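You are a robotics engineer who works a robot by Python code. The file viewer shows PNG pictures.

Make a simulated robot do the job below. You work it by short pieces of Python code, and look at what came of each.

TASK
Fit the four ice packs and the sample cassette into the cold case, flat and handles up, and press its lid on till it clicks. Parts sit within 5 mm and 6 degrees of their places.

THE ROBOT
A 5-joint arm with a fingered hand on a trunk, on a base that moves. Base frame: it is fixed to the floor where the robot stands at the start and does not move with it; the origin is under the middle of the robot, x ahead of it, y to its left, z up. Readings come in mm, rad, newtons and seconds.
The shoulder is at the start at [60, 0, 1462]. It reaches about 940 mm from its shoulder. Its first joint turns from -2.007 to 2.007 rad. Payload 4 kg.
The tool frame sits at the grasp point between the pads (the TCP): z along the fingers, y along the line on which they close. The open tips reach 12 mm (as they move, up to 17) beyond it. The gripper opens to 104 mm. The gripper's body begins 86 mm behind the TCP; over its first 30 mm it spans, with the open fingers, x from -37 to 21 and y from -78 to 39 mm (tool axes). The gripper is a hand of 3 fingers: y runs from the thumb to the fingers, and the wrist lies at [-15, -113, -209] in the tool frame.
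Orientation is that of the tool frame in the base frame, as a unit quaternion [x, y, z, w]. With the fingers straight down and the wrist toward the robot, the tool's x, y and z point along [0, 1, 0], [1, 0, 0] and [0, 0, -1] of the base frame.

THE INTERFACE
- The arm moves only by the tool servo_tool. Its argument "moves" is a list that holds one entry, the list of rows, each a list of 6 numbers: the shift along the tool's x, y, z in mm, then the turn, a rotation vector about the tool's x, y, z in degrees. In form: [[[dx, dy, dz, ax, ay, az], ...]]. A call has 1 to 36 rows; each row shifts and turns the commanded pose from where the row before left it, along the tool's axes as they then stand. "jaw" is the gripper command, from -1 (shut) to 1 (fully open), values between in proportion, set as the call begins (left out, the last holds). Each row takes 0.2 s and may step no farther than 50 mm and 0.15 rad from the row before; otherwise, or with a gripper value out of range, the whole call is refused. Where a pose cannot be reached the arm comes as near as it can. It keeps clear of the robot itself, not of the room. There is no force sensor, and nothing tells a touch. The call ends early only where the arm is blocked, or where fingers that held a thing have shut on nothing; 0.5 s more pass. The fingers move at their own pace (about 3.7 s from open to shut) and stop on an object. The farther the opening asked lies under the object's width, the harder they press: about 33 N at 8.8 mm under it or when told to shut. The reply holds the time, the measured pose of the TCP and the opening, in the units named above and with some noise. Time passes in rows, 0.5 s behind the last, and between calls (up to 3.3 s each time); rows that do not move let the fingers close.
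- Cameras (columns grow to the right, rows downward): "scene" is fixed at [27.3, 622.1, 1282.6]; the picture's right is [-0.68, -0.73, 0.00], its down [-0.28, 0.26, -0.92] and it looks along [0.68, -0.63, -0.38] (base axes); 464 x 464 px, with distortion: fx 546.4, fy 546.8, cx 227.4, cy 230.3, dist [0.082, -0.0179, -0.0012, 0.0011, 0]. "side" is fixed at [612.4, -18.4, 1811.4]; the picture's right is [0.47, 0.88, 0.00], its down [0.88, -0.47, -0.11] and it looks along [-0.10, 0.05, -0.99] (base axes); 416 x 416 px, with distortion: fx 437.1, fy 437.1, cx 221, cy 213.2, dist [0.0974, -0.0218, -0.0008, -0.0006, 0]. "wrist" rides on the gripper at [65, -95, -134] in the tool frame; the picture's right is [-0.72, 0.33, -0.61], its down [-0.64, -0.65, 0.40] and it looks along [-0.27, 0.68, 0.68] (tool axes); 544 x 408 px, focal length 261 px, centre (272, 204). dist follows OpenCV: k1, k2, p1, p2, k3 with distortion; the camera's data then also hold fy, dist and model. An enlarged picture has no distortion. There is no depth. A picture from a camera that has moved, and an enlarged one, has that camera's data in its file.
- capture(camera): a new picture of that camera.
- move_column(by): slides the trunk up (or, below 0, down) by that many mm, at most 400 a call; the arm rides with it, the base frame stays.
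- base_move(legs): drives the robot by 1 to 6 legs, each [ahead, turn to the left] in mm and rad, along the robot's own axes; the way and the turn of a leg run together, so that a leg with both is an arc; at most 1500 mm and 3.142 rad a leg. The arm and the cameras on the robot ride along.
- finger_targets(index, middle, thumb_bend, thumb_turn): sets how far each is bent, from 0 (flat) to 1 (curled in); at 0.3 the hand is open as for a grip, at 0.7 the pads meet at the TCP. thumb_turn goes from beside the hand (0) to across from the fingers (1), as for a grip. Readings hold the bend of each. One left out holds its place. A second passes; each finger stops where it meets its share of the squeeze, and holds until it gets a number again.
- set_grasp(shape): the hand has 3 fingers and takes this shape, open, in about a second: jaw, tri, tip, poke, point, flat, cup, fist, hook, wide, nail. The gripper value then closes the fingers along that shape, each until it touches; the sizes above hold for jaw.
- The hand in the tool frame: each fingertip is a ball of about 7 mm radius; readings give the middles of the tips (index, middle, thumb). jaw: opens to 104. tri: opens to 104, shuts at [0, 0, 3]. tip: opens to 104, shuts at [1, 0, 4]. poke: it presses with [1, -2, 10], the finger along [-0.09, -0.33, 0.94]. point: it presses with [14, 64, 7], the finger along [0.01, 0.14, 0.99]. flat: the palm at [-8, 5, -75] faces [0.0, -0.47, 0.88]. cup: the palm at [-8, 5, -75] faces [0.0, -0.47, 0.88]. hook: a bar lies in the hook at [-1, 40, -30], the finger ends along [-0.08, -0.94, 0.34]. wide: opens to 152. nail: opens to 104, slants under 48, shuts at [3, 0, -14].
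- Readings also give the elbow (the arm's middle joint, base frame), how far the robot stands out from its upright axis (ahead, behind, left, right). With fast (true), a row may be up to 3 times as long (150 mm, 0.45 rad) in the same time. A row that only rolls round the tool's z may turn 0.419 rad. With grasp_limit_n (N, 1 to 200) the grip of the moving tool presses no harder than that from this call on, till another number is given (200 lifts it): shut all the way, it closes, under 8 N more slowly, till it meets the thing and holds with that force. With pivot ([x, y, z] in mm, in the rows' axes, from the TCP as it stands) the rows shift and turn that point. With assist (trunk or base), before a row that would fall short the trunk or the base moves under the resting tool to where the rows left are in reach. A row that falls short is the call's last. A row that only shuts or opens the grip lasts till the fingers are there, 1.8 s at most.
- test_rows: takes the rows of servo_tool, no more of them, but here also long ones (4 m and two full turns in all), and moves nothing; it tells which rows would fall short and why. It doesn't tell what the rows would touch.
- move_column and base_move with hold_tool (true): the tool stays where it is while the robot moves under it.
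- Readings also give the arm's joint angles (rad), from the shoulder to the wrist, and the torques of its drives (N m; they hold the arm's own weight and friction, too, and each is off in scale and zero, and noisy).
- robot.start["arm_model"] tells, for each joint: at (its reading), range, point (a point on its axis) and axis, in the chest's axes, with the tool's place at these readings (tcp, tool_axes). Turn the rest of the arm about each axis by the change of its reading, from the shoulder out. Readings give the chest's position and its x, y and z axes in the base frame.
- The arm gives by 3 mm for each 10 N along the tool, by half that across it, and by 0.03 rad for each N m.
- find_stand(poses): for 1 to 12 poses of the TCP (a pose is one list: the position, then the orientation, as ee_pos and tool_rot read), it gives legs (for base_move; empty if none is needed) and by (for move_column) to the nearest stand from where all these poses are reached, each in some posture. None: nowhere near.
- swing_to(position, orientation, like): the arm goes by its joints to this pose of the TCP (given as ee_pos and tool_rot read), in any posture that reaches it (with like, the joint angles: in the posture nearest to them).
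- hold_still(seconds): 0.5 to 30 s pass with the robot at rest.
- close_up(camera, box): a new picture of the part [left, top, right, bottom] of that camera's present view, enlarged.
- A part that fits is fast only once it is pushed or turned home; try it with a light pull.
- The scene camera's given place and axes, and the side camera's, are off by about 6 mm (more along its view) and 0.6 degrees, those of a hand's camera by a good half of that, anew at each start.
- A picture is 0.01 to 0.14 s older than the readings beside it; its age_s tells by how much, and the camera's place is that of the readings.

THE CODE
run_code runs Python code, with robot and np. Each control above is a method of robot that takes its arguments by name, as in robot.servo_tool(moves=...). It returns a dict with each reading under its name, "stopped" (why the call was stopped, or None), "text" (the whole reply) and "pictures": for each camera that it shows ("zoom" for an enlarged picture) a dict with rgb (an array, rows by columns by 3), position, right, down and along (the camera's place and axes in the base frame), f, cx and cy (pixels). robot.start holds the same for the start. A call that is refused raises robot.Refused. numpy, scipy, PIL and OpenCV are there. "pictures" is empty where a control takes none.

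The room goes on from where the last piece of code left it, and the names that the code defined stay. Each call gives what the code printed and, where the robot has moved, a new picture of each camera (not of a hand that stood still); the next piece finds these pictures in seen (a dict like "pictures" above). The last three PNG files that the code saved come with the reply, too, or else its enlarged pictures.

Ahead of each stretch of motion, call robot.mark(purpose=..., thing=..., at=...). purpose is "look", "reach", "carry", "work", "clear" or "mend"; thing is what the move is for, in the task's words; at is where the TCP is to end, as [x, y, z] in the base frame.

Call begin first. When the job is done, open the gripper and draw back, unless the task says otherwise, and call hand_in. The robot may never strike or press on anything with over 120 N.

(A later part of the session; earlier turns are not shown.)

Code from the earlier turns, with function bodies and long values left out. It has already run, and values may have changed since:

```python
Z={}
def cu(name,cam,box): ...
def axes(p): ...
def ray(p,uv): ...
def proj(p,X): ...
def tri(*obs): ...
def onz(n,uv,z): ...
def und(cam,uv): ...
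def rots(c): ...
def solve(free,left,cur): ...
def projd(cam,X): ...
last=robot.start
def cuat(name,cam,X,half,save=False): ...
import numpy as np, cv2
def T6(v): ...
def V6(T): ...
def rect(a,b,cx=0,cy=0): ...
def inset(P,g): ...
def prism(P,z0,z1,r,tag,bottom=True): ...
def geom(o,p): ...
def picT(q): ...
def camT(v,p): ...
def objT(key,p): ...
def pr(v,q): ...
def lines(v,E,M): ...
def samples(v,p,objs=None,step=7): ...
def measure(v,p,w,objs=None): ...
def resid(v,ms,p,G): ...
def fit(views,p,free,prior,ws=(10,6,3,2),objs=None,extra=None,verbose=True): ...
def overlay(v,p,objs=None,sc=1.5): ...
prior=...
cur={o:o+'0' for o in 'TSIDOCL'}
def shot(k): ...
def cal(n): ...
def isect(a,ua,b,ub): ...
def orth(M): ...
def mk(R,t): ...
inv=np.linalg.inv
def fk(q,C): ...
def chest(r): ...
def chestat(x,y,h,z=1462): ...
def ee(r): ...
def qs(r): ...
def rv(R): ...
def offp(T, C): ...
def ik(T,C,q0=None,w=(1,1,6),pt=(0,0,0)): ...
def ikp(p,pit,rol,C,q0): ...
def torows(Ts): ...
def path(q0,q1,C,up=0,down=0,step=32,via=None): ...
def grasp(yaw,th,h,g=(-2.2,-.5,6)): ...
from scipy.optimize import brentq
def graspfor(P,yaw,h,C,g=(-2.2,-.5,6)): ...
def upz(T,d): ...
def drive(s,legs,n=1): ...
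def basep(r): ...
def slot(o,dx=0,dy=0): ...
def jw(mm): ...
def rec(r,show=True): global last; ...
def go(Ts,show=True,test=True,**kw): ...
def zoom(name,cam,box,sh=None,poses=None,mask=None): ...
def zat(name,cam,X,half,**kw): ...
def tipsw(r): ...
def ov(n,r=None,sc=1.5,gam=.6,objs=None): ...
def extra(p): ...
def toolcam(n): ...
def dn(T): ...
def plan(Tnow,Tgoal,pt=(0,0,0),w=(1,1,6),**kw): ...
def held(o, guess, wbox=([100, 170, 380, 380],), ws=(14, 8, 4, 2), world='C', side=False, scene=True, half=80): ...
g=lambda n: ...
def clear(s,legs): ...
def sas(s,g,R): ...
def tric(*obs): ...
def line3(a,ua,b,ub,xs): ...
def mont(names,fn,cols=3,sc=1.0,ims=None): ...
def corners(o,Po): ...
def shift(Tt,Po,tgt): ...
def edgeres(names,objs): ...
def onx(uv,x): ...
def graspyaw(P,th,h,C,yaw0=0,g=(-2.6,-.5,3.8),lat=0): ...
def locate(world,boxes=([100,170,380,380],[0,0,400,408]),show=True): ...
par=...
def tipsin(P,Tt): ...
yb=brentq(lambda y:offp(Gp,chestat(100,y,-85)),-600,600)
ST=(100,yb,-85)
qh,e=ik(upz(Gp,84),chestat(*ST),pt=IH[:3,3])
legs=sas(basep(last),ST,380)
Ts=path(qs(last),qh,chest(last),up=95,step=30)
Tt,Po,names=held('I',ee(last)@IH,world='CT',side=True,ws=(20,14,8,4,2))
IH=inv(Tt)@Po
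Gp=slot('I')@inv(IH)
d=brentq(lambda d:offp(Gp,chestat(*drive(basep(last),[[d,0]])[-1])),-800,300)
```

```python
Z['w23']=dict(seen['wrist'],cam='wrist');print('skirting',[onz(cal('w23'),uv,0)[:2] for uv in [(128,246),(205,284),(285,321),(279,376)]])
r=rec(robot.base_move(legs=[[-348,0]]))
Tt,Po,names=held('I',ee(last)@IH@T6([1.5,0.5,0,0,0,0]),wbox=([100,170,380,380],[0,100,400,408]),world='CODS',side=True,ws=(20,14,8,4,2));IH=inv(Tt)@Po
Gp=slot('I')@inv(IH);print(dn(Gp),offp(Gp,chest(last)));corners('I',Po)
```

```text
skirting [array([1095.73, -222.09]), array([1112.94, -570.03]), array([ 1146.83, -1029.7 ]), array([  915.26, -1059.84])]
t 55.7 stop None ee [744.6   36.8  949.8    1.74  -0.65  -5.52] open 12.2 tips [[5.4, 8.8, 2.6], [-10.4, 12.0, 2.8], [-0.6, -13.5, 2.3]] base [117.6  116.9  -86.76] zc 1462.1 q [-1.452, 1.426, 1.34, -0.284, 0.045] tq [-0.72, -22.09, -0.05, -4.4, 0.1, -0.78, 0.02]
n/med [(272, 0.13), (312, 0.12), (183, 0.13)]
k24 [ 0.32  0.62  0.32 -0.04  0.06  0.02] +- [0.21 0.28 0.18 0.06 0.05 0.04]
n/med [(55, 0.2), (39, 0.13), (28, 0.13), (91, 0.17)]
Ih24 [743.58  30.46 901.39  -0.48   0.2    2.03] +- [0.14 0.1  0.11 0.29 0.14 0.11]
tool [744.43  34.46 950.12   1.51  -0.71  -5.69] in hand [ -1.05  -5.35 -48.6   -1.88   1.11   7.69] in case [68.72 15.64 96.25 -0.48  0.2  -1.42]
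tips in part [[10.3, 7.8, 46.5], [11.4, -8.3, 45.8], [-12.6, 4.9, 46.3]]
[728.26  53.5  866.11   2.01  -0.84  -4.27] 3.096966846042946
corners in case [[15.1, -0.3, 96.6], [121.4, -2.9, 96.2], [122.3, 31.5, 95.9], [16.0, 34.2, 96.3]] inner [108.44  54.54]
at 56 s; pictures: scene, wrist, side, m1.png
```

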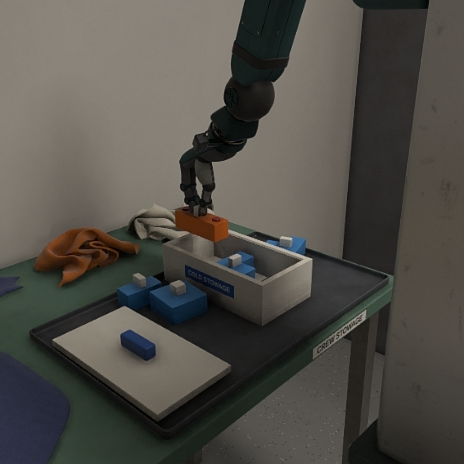

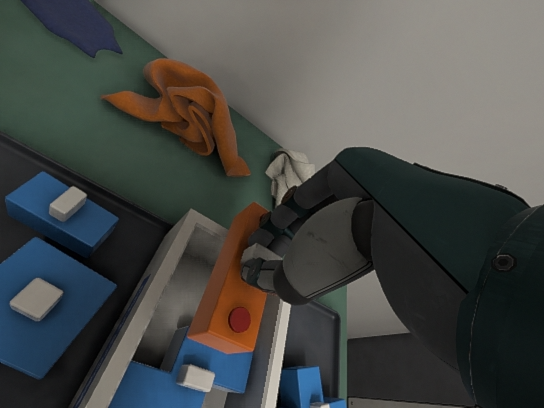

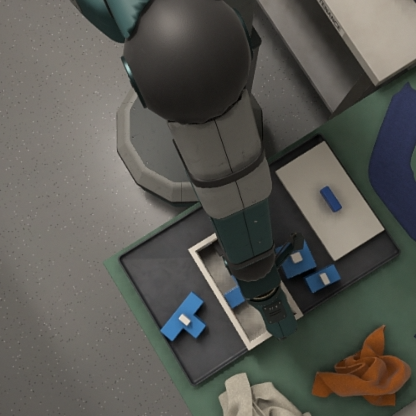

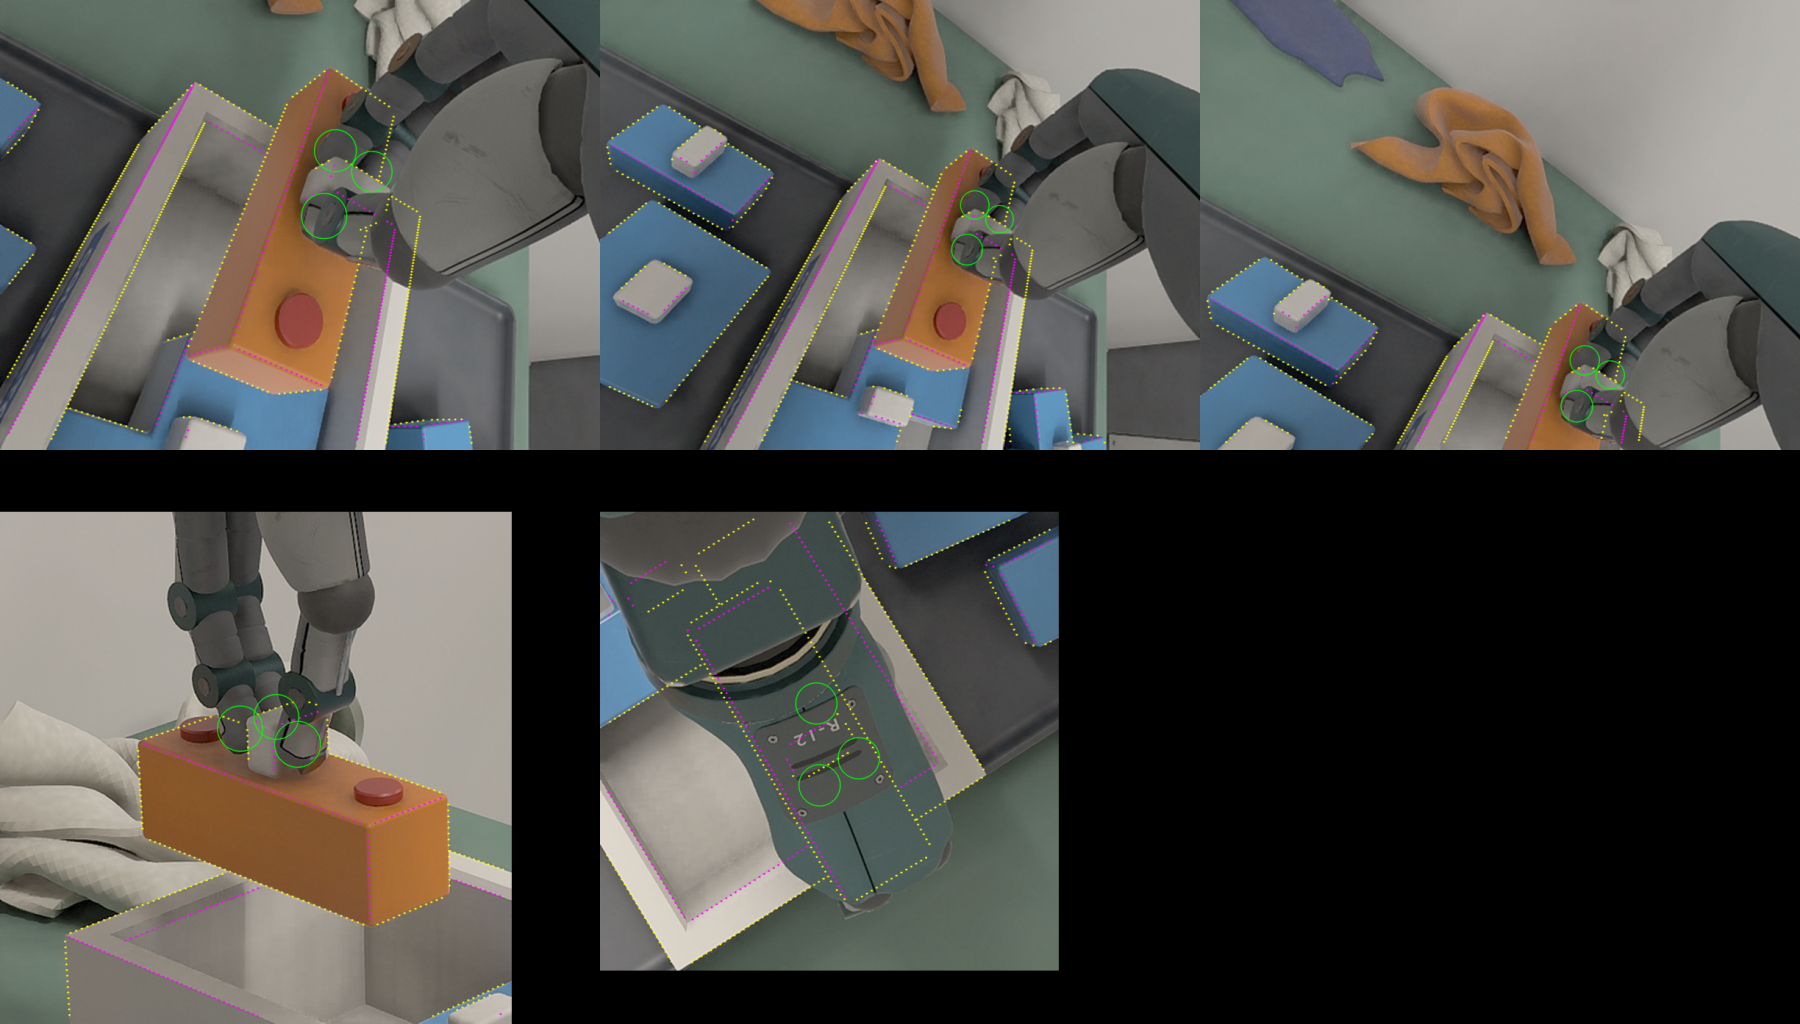

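```python
def caseT(x,y,z,yaw=0): return objT(cur['C'],par)@T6([x,y,z,0,0,yaw])
def showpath(Ts,Tt,IH): print([(inv(objT(cur['C'],par))@np.r_[(t@IH)[:3,3]-Ts[0][:3,3]+Tt[:3,3],1])[:3].round(1).tolist() for t in Ts])
def chain(Tt,goals,steps,**kw):
    C=chest(last);q0=qs(last);F=fk(q0,C);out=[F]
    for Tg,s in zip(goals,steps):
        T=mk(Tg[:3,:3]@Tt[:3,:3].T@F[:3,:3],F[:3,3]+Tg[:3,3]-Tt[:3,3]);q1,e=ik(T,C,q0,**kw);print('ik',q1,e);out+=path(q0,q1,C,**s)[1:];q0=q1
    return out
Ts=chain(Tt,[caseT(53.2,35.4,79)@inv(IH),caseT(53.6,35.9,50)@inv(IH)],[dict(step=12,down=12),dict(step=12)],pt=IH[:3,3],w=(1,4,8));showpath(Ts,Tt,IH)
r=go(Ts)
Tt,Po,names=held('I',ee(last)@IH,wbox=([100,170,380,380],[0,100,400,408]),world='CODS');IH=inv(Tt)@Po;corners('I',Po)
```

```text
ik [-1.48  1.45  1.37 -0.34  0.05] [ 0.    0.    0.   -0.32  0.   -0.  ]
ik [-1.48  1.54  1.28 -0.34  0.05] [ 0.    0.    0.   -0.29  0.   -0.  ]
[[68.8, 15.7, 96.2], [65.0, 20.6, 94.8], [58.7, 28.5, 91.7], [53.8, 34.9, 85.2], [53.2, 35.5, 79.0], [53.3, 35.6, 73.6], [53.4, 35.7, 64.5], [53.6, 35.9, 55.4], [53.6, 36.0, 50.0]]
t 57.6 stop None ee [728.    55.3  903.4    1.72  -0.5   -4.3 ] open 11.9 tips [[5.4, 8.8, 2.6], [-11.9, 13.0, 2.7], [0.9, -12.9, 1.8]] base [118.3  117.1  -86.75] zc 1463.1 q [-1.48, 1.541, 1.279, -0.337, 0.052] tq [0.25, -21.42, 0.72, -4.08, 0.06, -0.72, -0.04]
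n/med [(293, 0.1), (307, 0.11), (165, 0.11)]
k25 [ 0.44 -0.64 -0.88  0.13  0.07 -0.1 ] +- [0.15 0.24 0.13 0.06 0.04 0.03]
n/med [(17, 0.18), (12, 0.1), (7, 0.16), (43, 0.37)]
Ih25 [726.72  49.74 854.62  -0.77  -1.04   2.58] +- [0.38 0.52 0.24 0.73 0.28 0.25]
tool [727.22  53.73 903.12   1.66  -0.6   -4.3 ] in hand [ -0.71  -5.42 -48.36  -2.34  -0.25   6.89] in case [53.05 35.91 49.48 -0.77 -1.04 -0.87]
tips in part [[10.9, 7.7, 46.1], [13.0, -9.9, 45.2], [-11.1, 5.8, 46.9]]
corners in case [[-0.4, 19.5, 48.7], [105.9, 17.9, 50.7], [106.5, 52.3, 50.2], [0.2, 53.9, 48.3]] inner [108.44  54.54]
at 58 s; pictures: scene, wrist, side, m1.png
```

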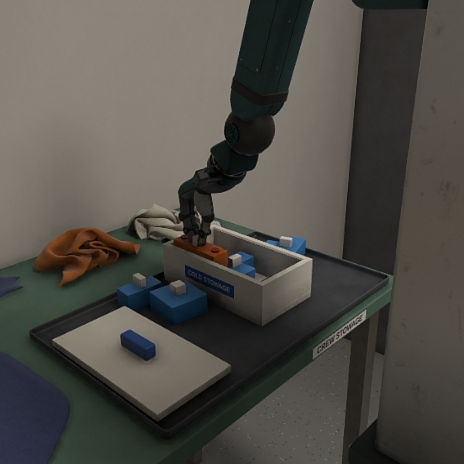

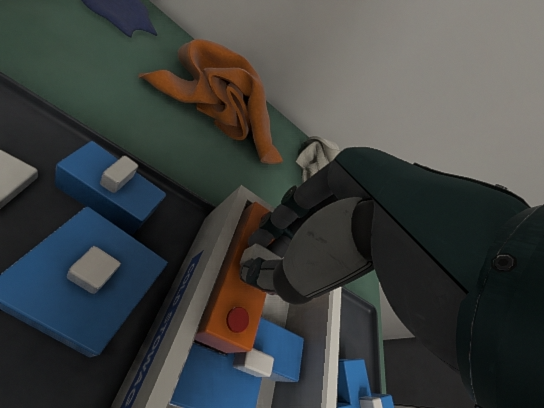

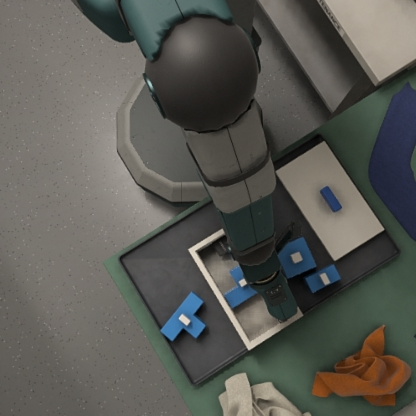

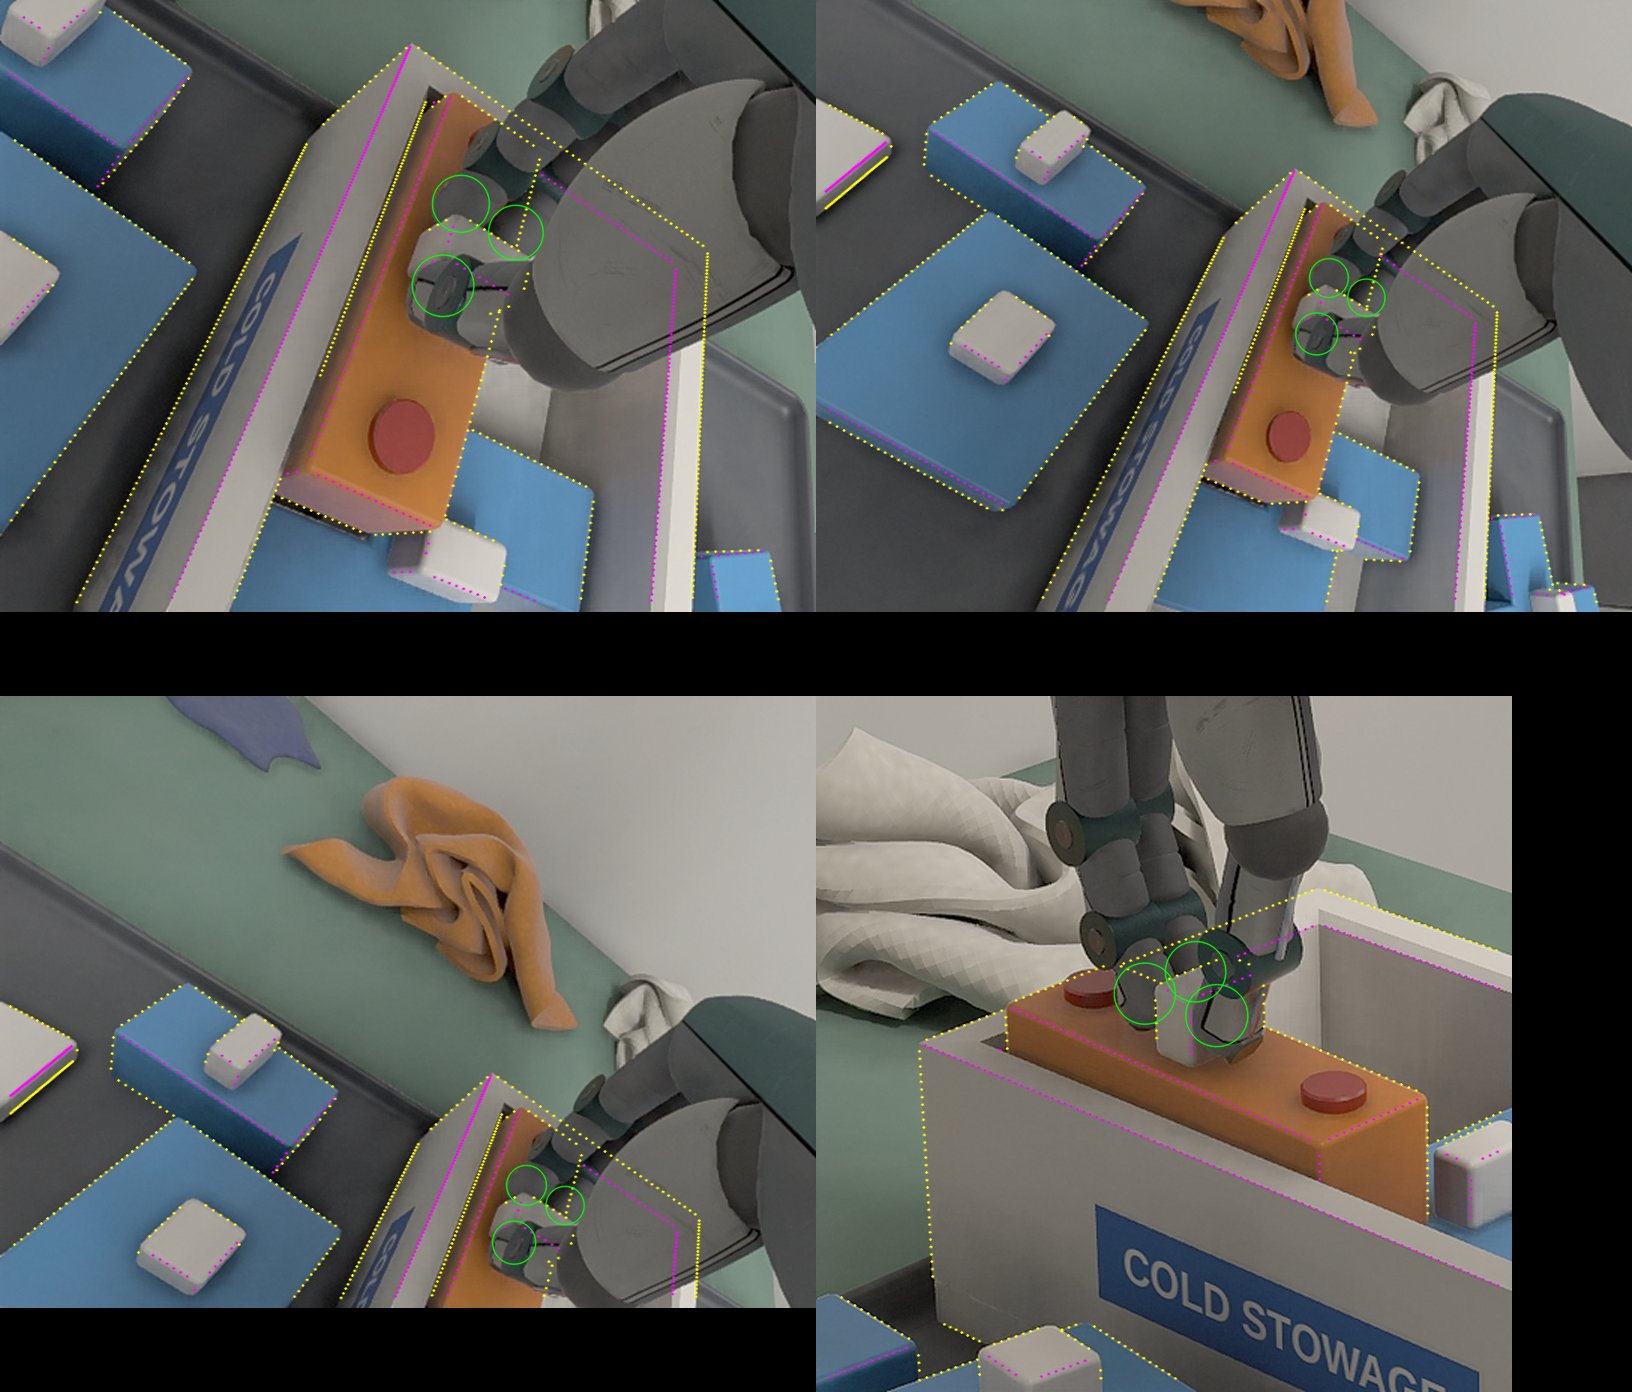

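```python
zat('cx1','scene',(Po@[45,0,30,1])[:3],30);zat('cx2','scene',(Po@[-45,0,30,1])[:3],30);zoom('wx','wrist',[170,290,290,380],'k25');zoom('wy','wrist',[210,175,300,245],'k25')
for n in['cx1','cx2']:Z[n]['crease']=True
p2=fit([Z[n] for n in names+['cx1','cx2','wx','wy']],par,[cur['I']],prior,ws=(4,3),objs='I');par.update(p2);Po=objT(cur['I'],par);print(V6(inv(objT('C0',par))@Po));corners('I',Po);IH=inv(Tt)@Po
a=Z['w24_0']['rgb'];b=Z['w25_0']['rgb']
mont(None,'m1.png',2,ims=[ov('wx'),ov('wy'),ov('cx2'),cv2.resize(np.dstack([a[...,0],b[...,0],b[...,0]]),None,fx=1.5,fy=1.5)])
```

```text
n/med [(18, 0.18), (12, 0.1), (8, 0.24), (43, 0.93), (70, 0.58), (97, 0.53), (14, 0.23), (7, 0.24)]
Ih25 [727.57  48.58 853.97  -2.55  -1.57   2.77] +- [0.16 0.14 0.12 0.23 0.11 0.1 ]
[53.83 34.7  48.83 -2.55 -1.57 -0.68]
corners in case [[0.5, 18.1, 48.1], [106.7, 16.9, 51.1], [107.2, 51.3, 49.5], [0.9, 52.5, 46.6]] inner [108.44  54.54]
at 58 s; pictures: m1.png
```

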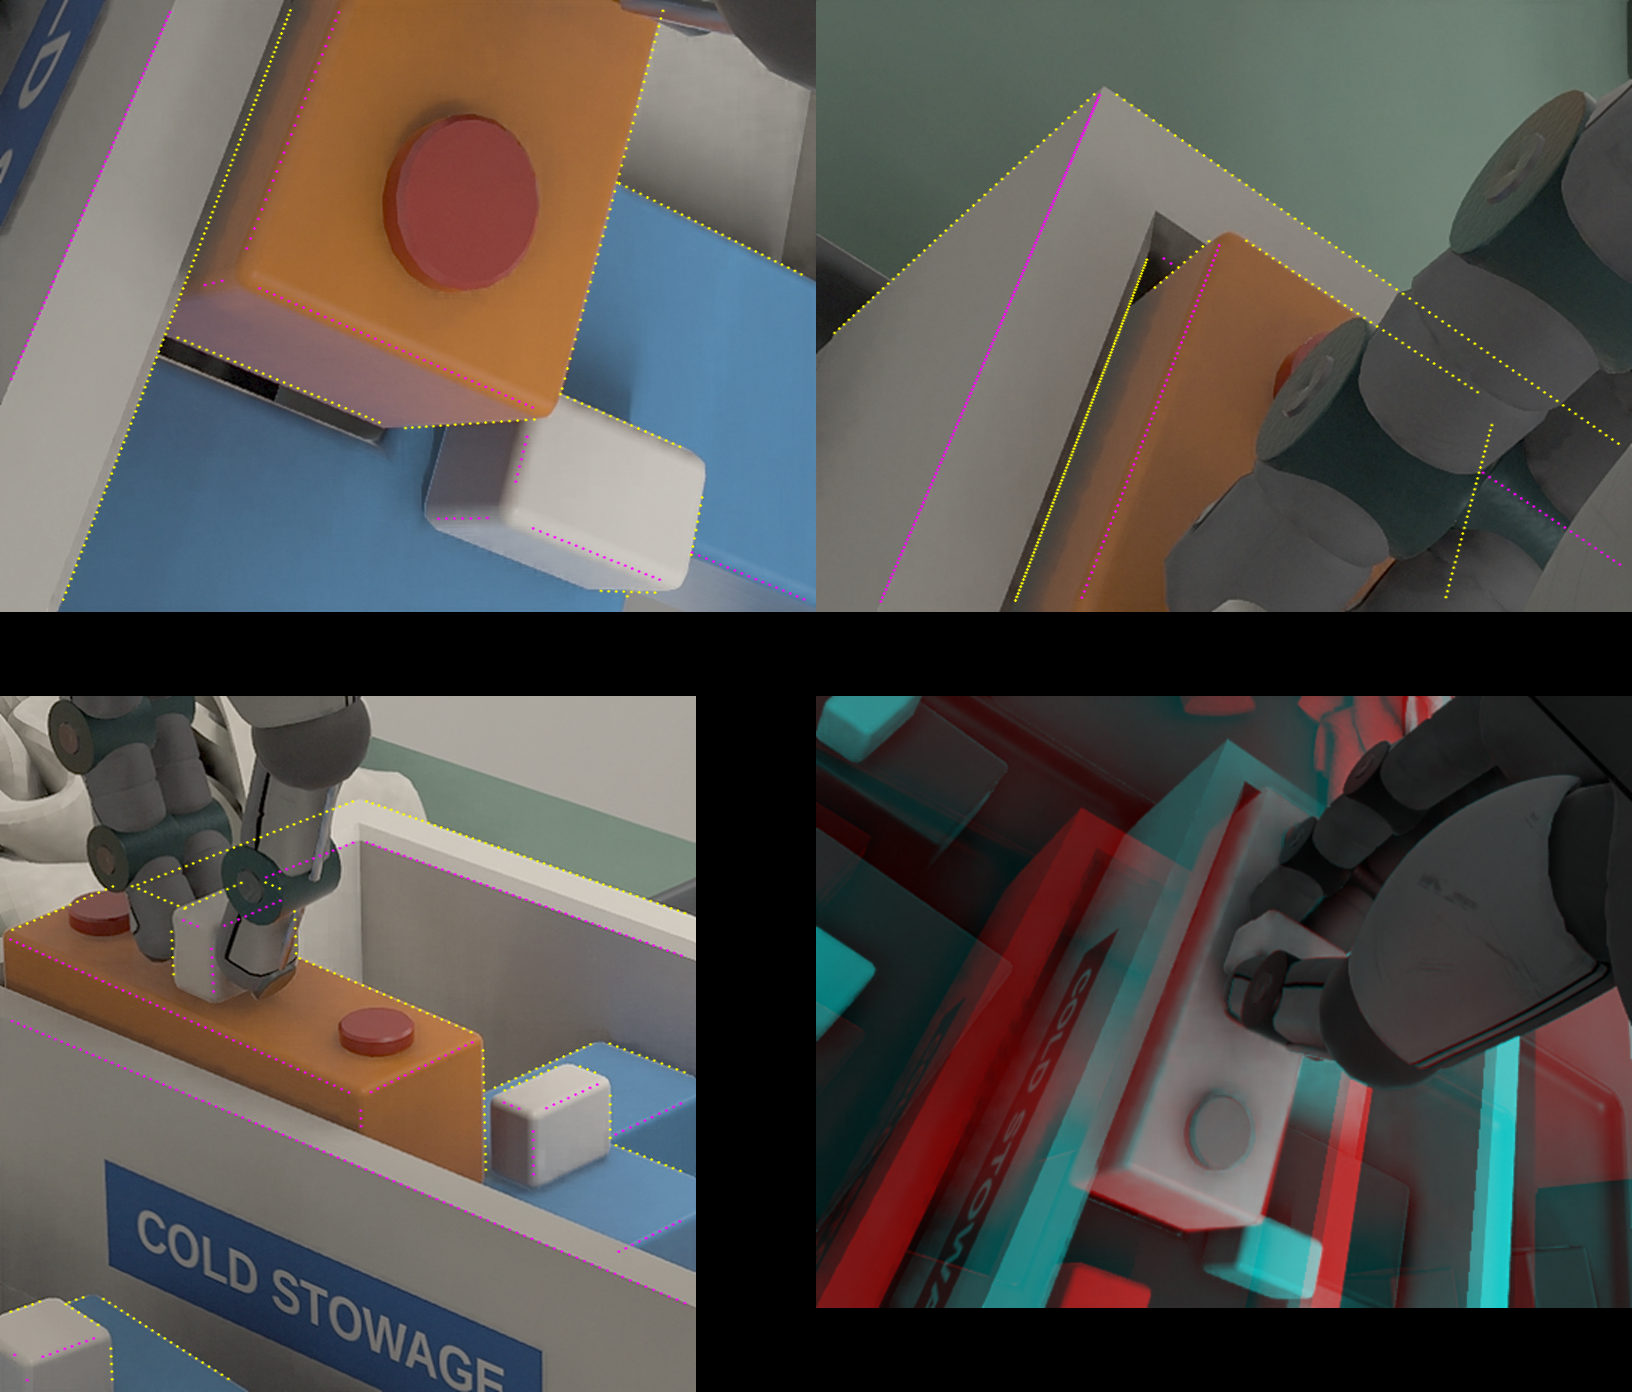

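```python
for n in['cx1','cx2']:Z[n]['crease']=False
k=cur['I'];prior[k]=(prior[k][0],np.array([2,2,2,.4,1,1.]));par[k]=np.array([726.72,49.74,854.62,-.77,-1.04,2.58])
par.update(fit([Z[n] for n in names+['cx1','cx2','wx','wy']],par,[k],prior,ws=(4,3),objs='I'));Po=objT(k,par);print(V6(inv(objT('C0',par))@Po));corners('I',Po);IH=inv(Tt)@Po
Ts=chain(Tt,[caseT(54.1,36.2,47.5,-.1)@inv(IH),caseT(54.1,36.2,34,-.1)@inv(IH)],[dict(step=5),dict(step=6)],pt=IH[:3,3],w=(1,4,8));showpath(Ts,Tt,IH)
r=go(Ts)
Tt,Po,names=held('I',ee(last)@IH,wbox=([100,170,380,380],[0,100,400,408]),world='CODS',ws=(8,4,2));corners('I',Po)
```

```text
n/med [(17, 0.25), (12, 0.18), (7, 0.19), (43, 0.41), (31, 0.49), (47, 0.36), (14, 0.07), (7, 0.23)]
Ih25 [726.51  50.03 854.67  -0.27  -0.91   2.5 ] +- [0.21 0.21 0.14 0.3  0.16 0.1 ]
[52.86 36.2  49.53 -0.27 -0.91 -0.95]
corners in case [[-0.6, 19.9, 48.8], [105.7, 18.1, 50.5], [106.3, 52.6, 50.3], [-0.0, 54.3, 48.6]] inner [108.44  54.54]
ik [-1.48  1.55  1.25 -0.3   0.04] [ 0.    0.   -0.   -0.74  0.   -0.01]
ik [-1.48  1.59  1.21 -0.3   0.04] [ 0.    0.   -0.   -0.74  0.   -0.01]
[[53.0, 36.3, 49.5], [54.2, 36.3, 47.5], [54.2, 36.3, 43.4], [54.2, 36.3, 38.0], [54.2, 36.3, 34.0]]
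t 58.7 stop None ee [729.7   55.5  888.7    1.3   -0.12  -3.57] open 11.9 tips [[5.4, 8.8, 2.6], [-11.9, 13.0, 2.7], [0.9, -12.9, 1.8]] base [118.3  117.2  -86.75] zc 1463.1 q [-1.484, 1.588, 1.21, -0.305, 0.038] tq [0.58, -21.88, -0.29, -4.76, 0.06, -0.83, 0.01]
n/med [(392, 0.17), (378, 0.16), (211, 0.17)]
k26 [ 0.62  1.13 -0.48 -0.02  0.03 -0.01] +- [0.13 0.22 0.11 0.06 0.04 0.03]
n/med [(15, 0.05), (10, 0.13), (5, 0.02), (28, 0.23)]
Ih26 [728.72  50.69 839.64  -0.92   0.14   3.16] +- [0.5  0.79 0.4  0.87 0.69 0.69]
tool [729.78  54.91 888.48   1.16   0.03  -3.52] in hand [ -0.77  -5.27 -48.74  -2.08   0.24   6.68] in case [55.1  36.73 34.51 -0.92  0.14 -0.29]
tips in part [[10.5, 7.8, 46.5], [12.7, -9.9, 45.8], [-11.5, 5.8, 47.1]]
corners in case [[1.8, 19.8, 34.9], [108.2, 19.2, 34.7], [108.4, 53.7, 34.1], [2.0, 54.2, 34.4]] inner [108.44  54.54]
at 59 s; pictures: scene, wrist, side, m1.png
```

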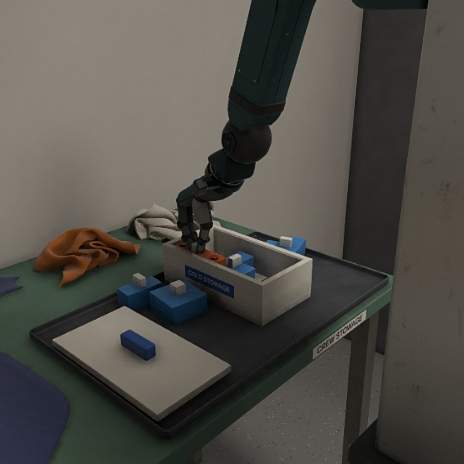

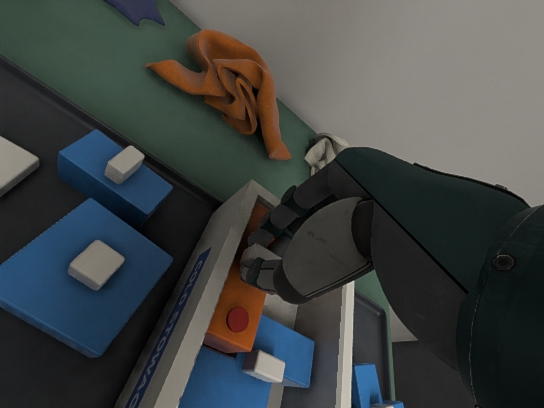

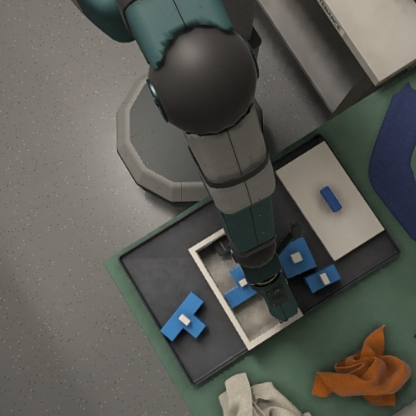

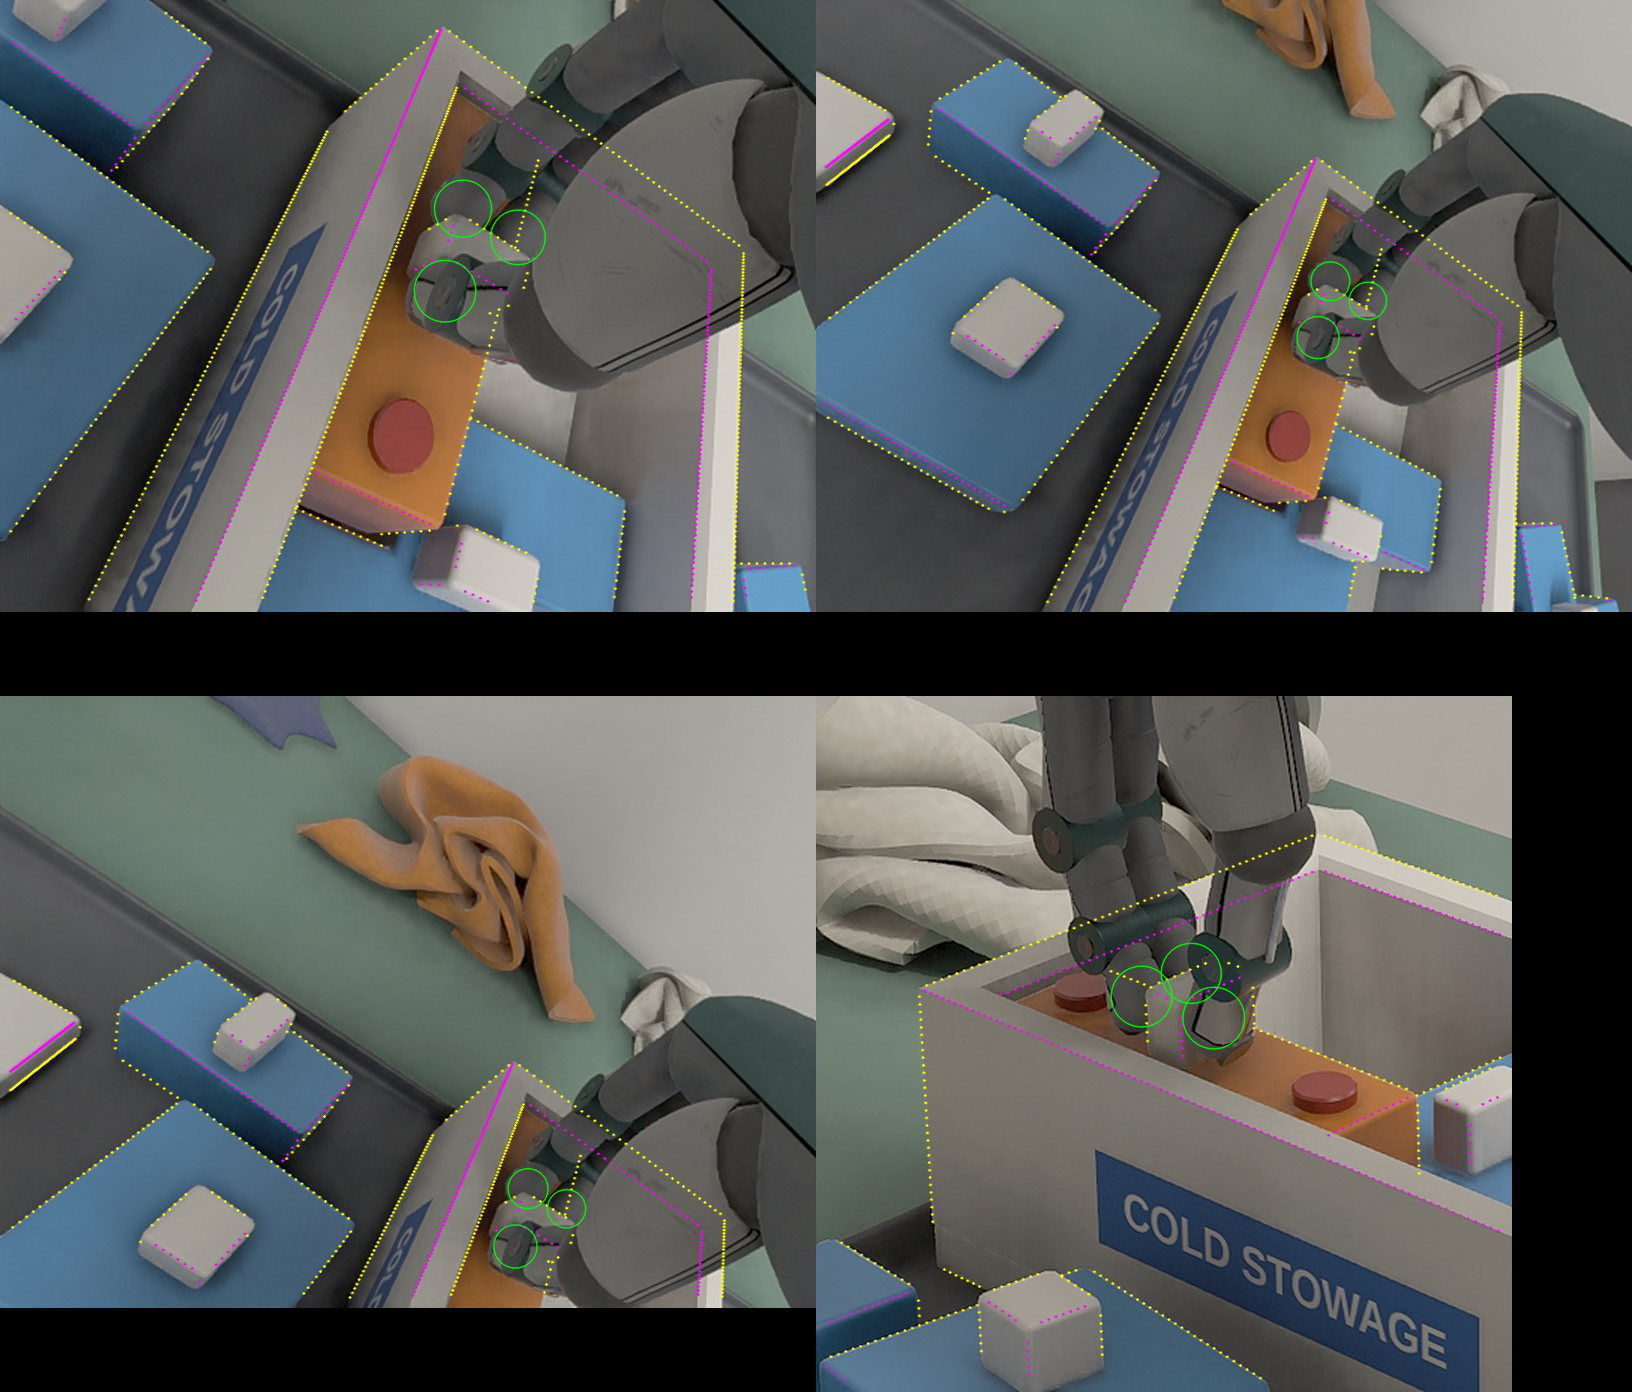

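```python
IH=inv(Tt)@Po
r=go(plan(Tt,shift(Tt,Po,[54.5,36.4,10.7]),pt=IH[:3,3],w=(1,4,8),step=7))
Tt,Po,names=held('I',caseT(54.5,36.4,12.2),wbox=([100,170,380,380],[0,100,400,408]),world='CODS',ws=(8,4,2));corners('I',Po);print(V6(inv(objT('C0',par))@Tt@IH))
```

```text
ik [-1.48  1.66  1.12 -0.29  0.04] [ 0.    0.   -0.   -0.02  0.   -0.  ]
t 60.0 stop None ee [729.7   54.8  866.2    1.38  -0.2   -3.57] open 12.0 tips [[5.4, 8.8, 2.6], [-11.9, 13.0, 2.7], [0.9, -12.9, 1.8]] base [117.8  117.1  -86.76] zc 1463.2 q [-1.484, 1.663, 1.122, -0.293, 0.038] tq [-0.3, -19.24, 0.58, -3.52, 0.07, -0.26, -0.02]
n/med [(378, 0.16), (404, 0.15), (226, 0.12)]
k27 [-0.2   0.83  0.64 -0.02  0.05 -0.1 ] +- [0.1  0.18 0.08 0.06 0.03 0.02]
n/med [(13, 0.07), (8, 0.11), (4, 0.09), (4, 0.08)]
Ih27 [729.26  50.62 817.5   -0.46  -0.47   3.87] +- [1.21 1.9  0.55 2.73 1.63 1.29]
tool [729.89  54.76 865.84   1.17  -0.09  -3.52] in hand [ -0.45  -5.16 -48.24  -1.61  -0.24   7.39] in case [55.64 36.63 12.36 -0.46 -0.47  0.41]
tips in part [[10.7, 8.0, 45.8], [12.7, -9.7, 45.2], [-11.4, 6.3, 46.7]]
corners in case [[2.6, 19.0, 12.1], [108.9, 19.8, 12.9], [108.7, 54.2, 12.7], [2.4, 53.5, 11.8]] inner [108.44  54.54]
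[55.31 36.57 11.86 -0.93  0.02 -0.29]
at 60 s; pictures: scene, wrist, side, m1.png
```

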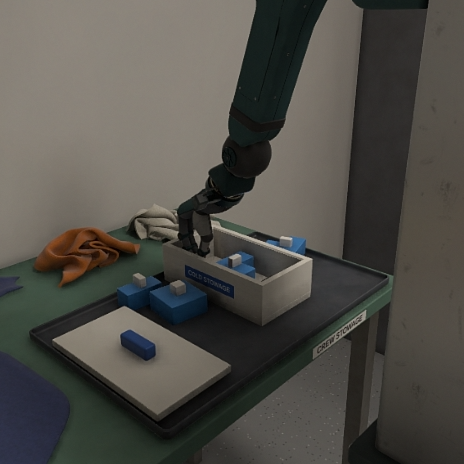

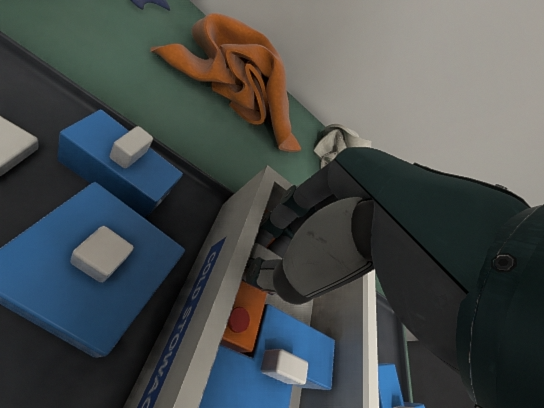

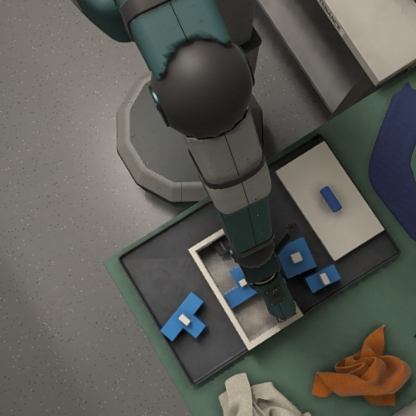

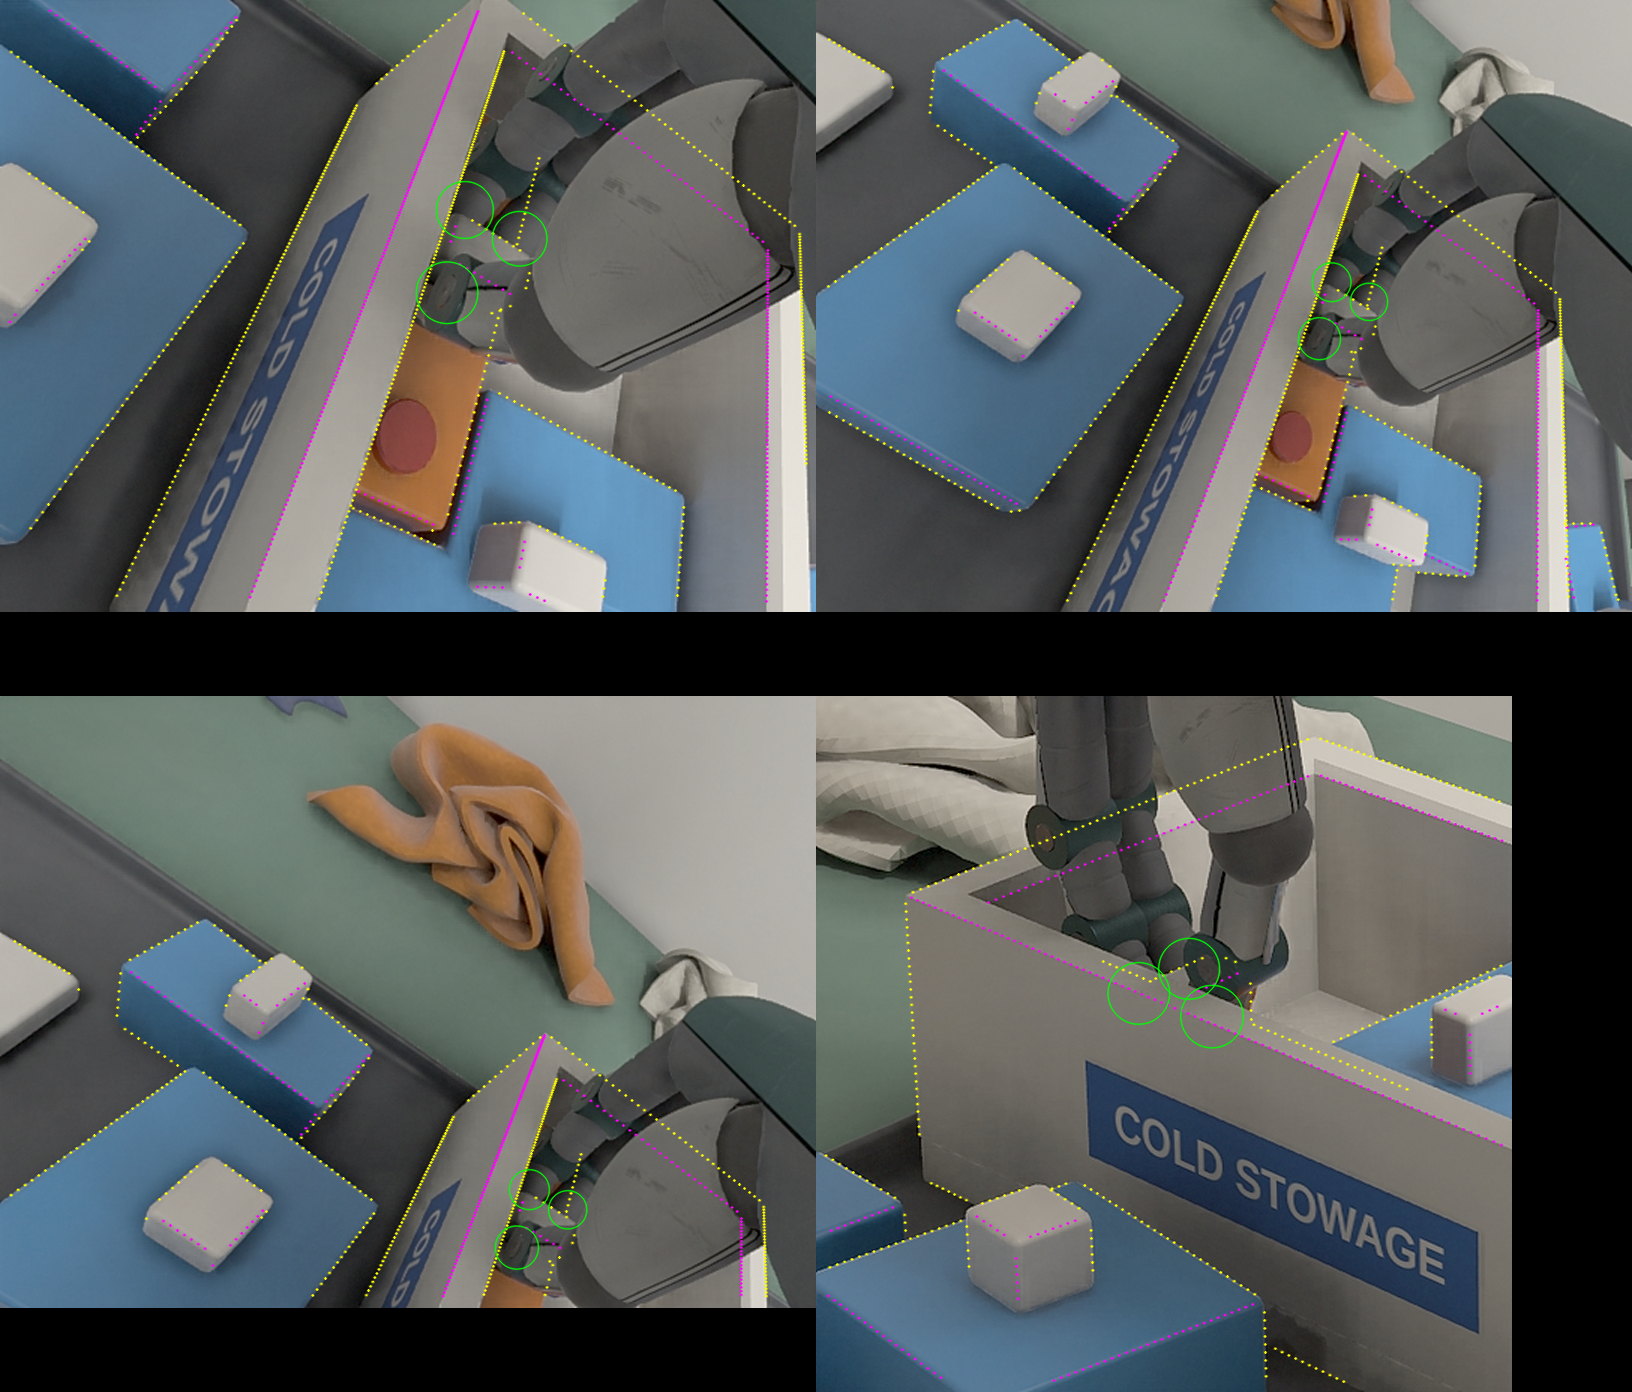

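```python
robot.mark(purpose='clear',thing='sample cassette',at=upz(ee(last),50)[:3,3].round().tolist())
r=rec(robot.servo_tool(moves=[[[0]*6]],jaw=jw(24)))
par['Iin']=V6(caseT(55,36.5,12.2))[[0,1,5]];cur['I']='Iin'
Tt,names=locate('CODS',show=False);tp=tipsin(objT('Iin',par),Tt);print(tp)
assert abs(tp[:,0]).min()>14
PO=objT('O0',par);th,G=graspfor(PO,0,45.2,chest(last),(-2.6,-.5,3.0));print(th,dn(G))
Ts=plan(Tt,upz(G,22),up=80,down=65,step=26);print(np.array([t[:3,3] for t in Ts]).round(0).tolist())
robot.mark(purpose='reach',thing='square ice pack',at=G[:3,3].round().tolist())
r=go(Ts,jaw=jw(31))
Tt,names=locate('CODL');print(tipsin(PO,Tt))
```

```text
t 61.1 stop None ee [730.    57.2  863.9    1.38  -0.04  -3.4 ] open 25.8 tips [[6.0, 18.6, 4.4], [-11.0, 18.9, 3.8], [0.3, -20.5, 2.4]] base [118.3  117.2  -86.74] zc 1463.1 q [-1.485, 1.665, 1.122, -0.295, 0.038] tq [0.07, -21.38, 0.27, -4.79, 0.11, -0.64, -0.11]
n/med [(358, 0.18), (300, 0.14)]
k28 [-0.16  0.51  0.11 -0.1   0.03  0.02] +- [0.13 0.22 0.12 0.07 0.04 0.03]
tool [729.16  55.59 864.55   1.22  -0.06  -3.47]
[[ 20.05   8.9   42.96]
 [ 18.3   -8.02  43.2 ]
 [-19.46   7.92  44.8 ]]
8.013593226430643 [684.98 136.97 853.67   8.01   0.    -4.73]
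ik [-1.62  1.58  1.35 -0.45  0.23] [-0.    0.    0.   -0.07 -0.01 -0.  ]
[[729.0, 56.0, 866.0], [729.0, 56.0, 875.0], [728.0, 57.0, 893.0], [724.0, 65.0, 915.0], [715.0, 83.0, 928.0], [703.0, 103.0, 930.0], [693.0, 123.0, 923.0], [686.0, 135.0, 904.0], [685.0, 137.0, 886.0], [685.0, 137.0, 877.0]]
t 63.3 stop None ee [685.5  138.9  877.3    8.03   0.09  -4.7 ] open 31.7 tips [[6.3, 22.4, 4.1], [-11.2, 22.7, 4.0], [0.1, -24.4, 3.4]] base [118.3  117.2  -86.75] zc 1463.1 q [-1.618, 1.58, 1.358, -0.456, 0.23] tq [0.14, -20.49, -0.24, -2.82, 0.16, -0.8, -0.03]
n/med [(226, 0.13), (174, 0.12)]
k29 [ 0.13 -0.38  0.8  -0.    0.09 -0.05] +- [0.25 0.27 0.17 0.07 0.06 0.04]
tool [684.27 137.73 877.16   7.93  -0.05  -4.59]
[[ 22.11   9.72  68.85]
 [ 22.46  -7.63  66.53]
 [-24.67   3.37  68.64]]
at 63 s; pictures: scene, wrist, side, m1.png
```

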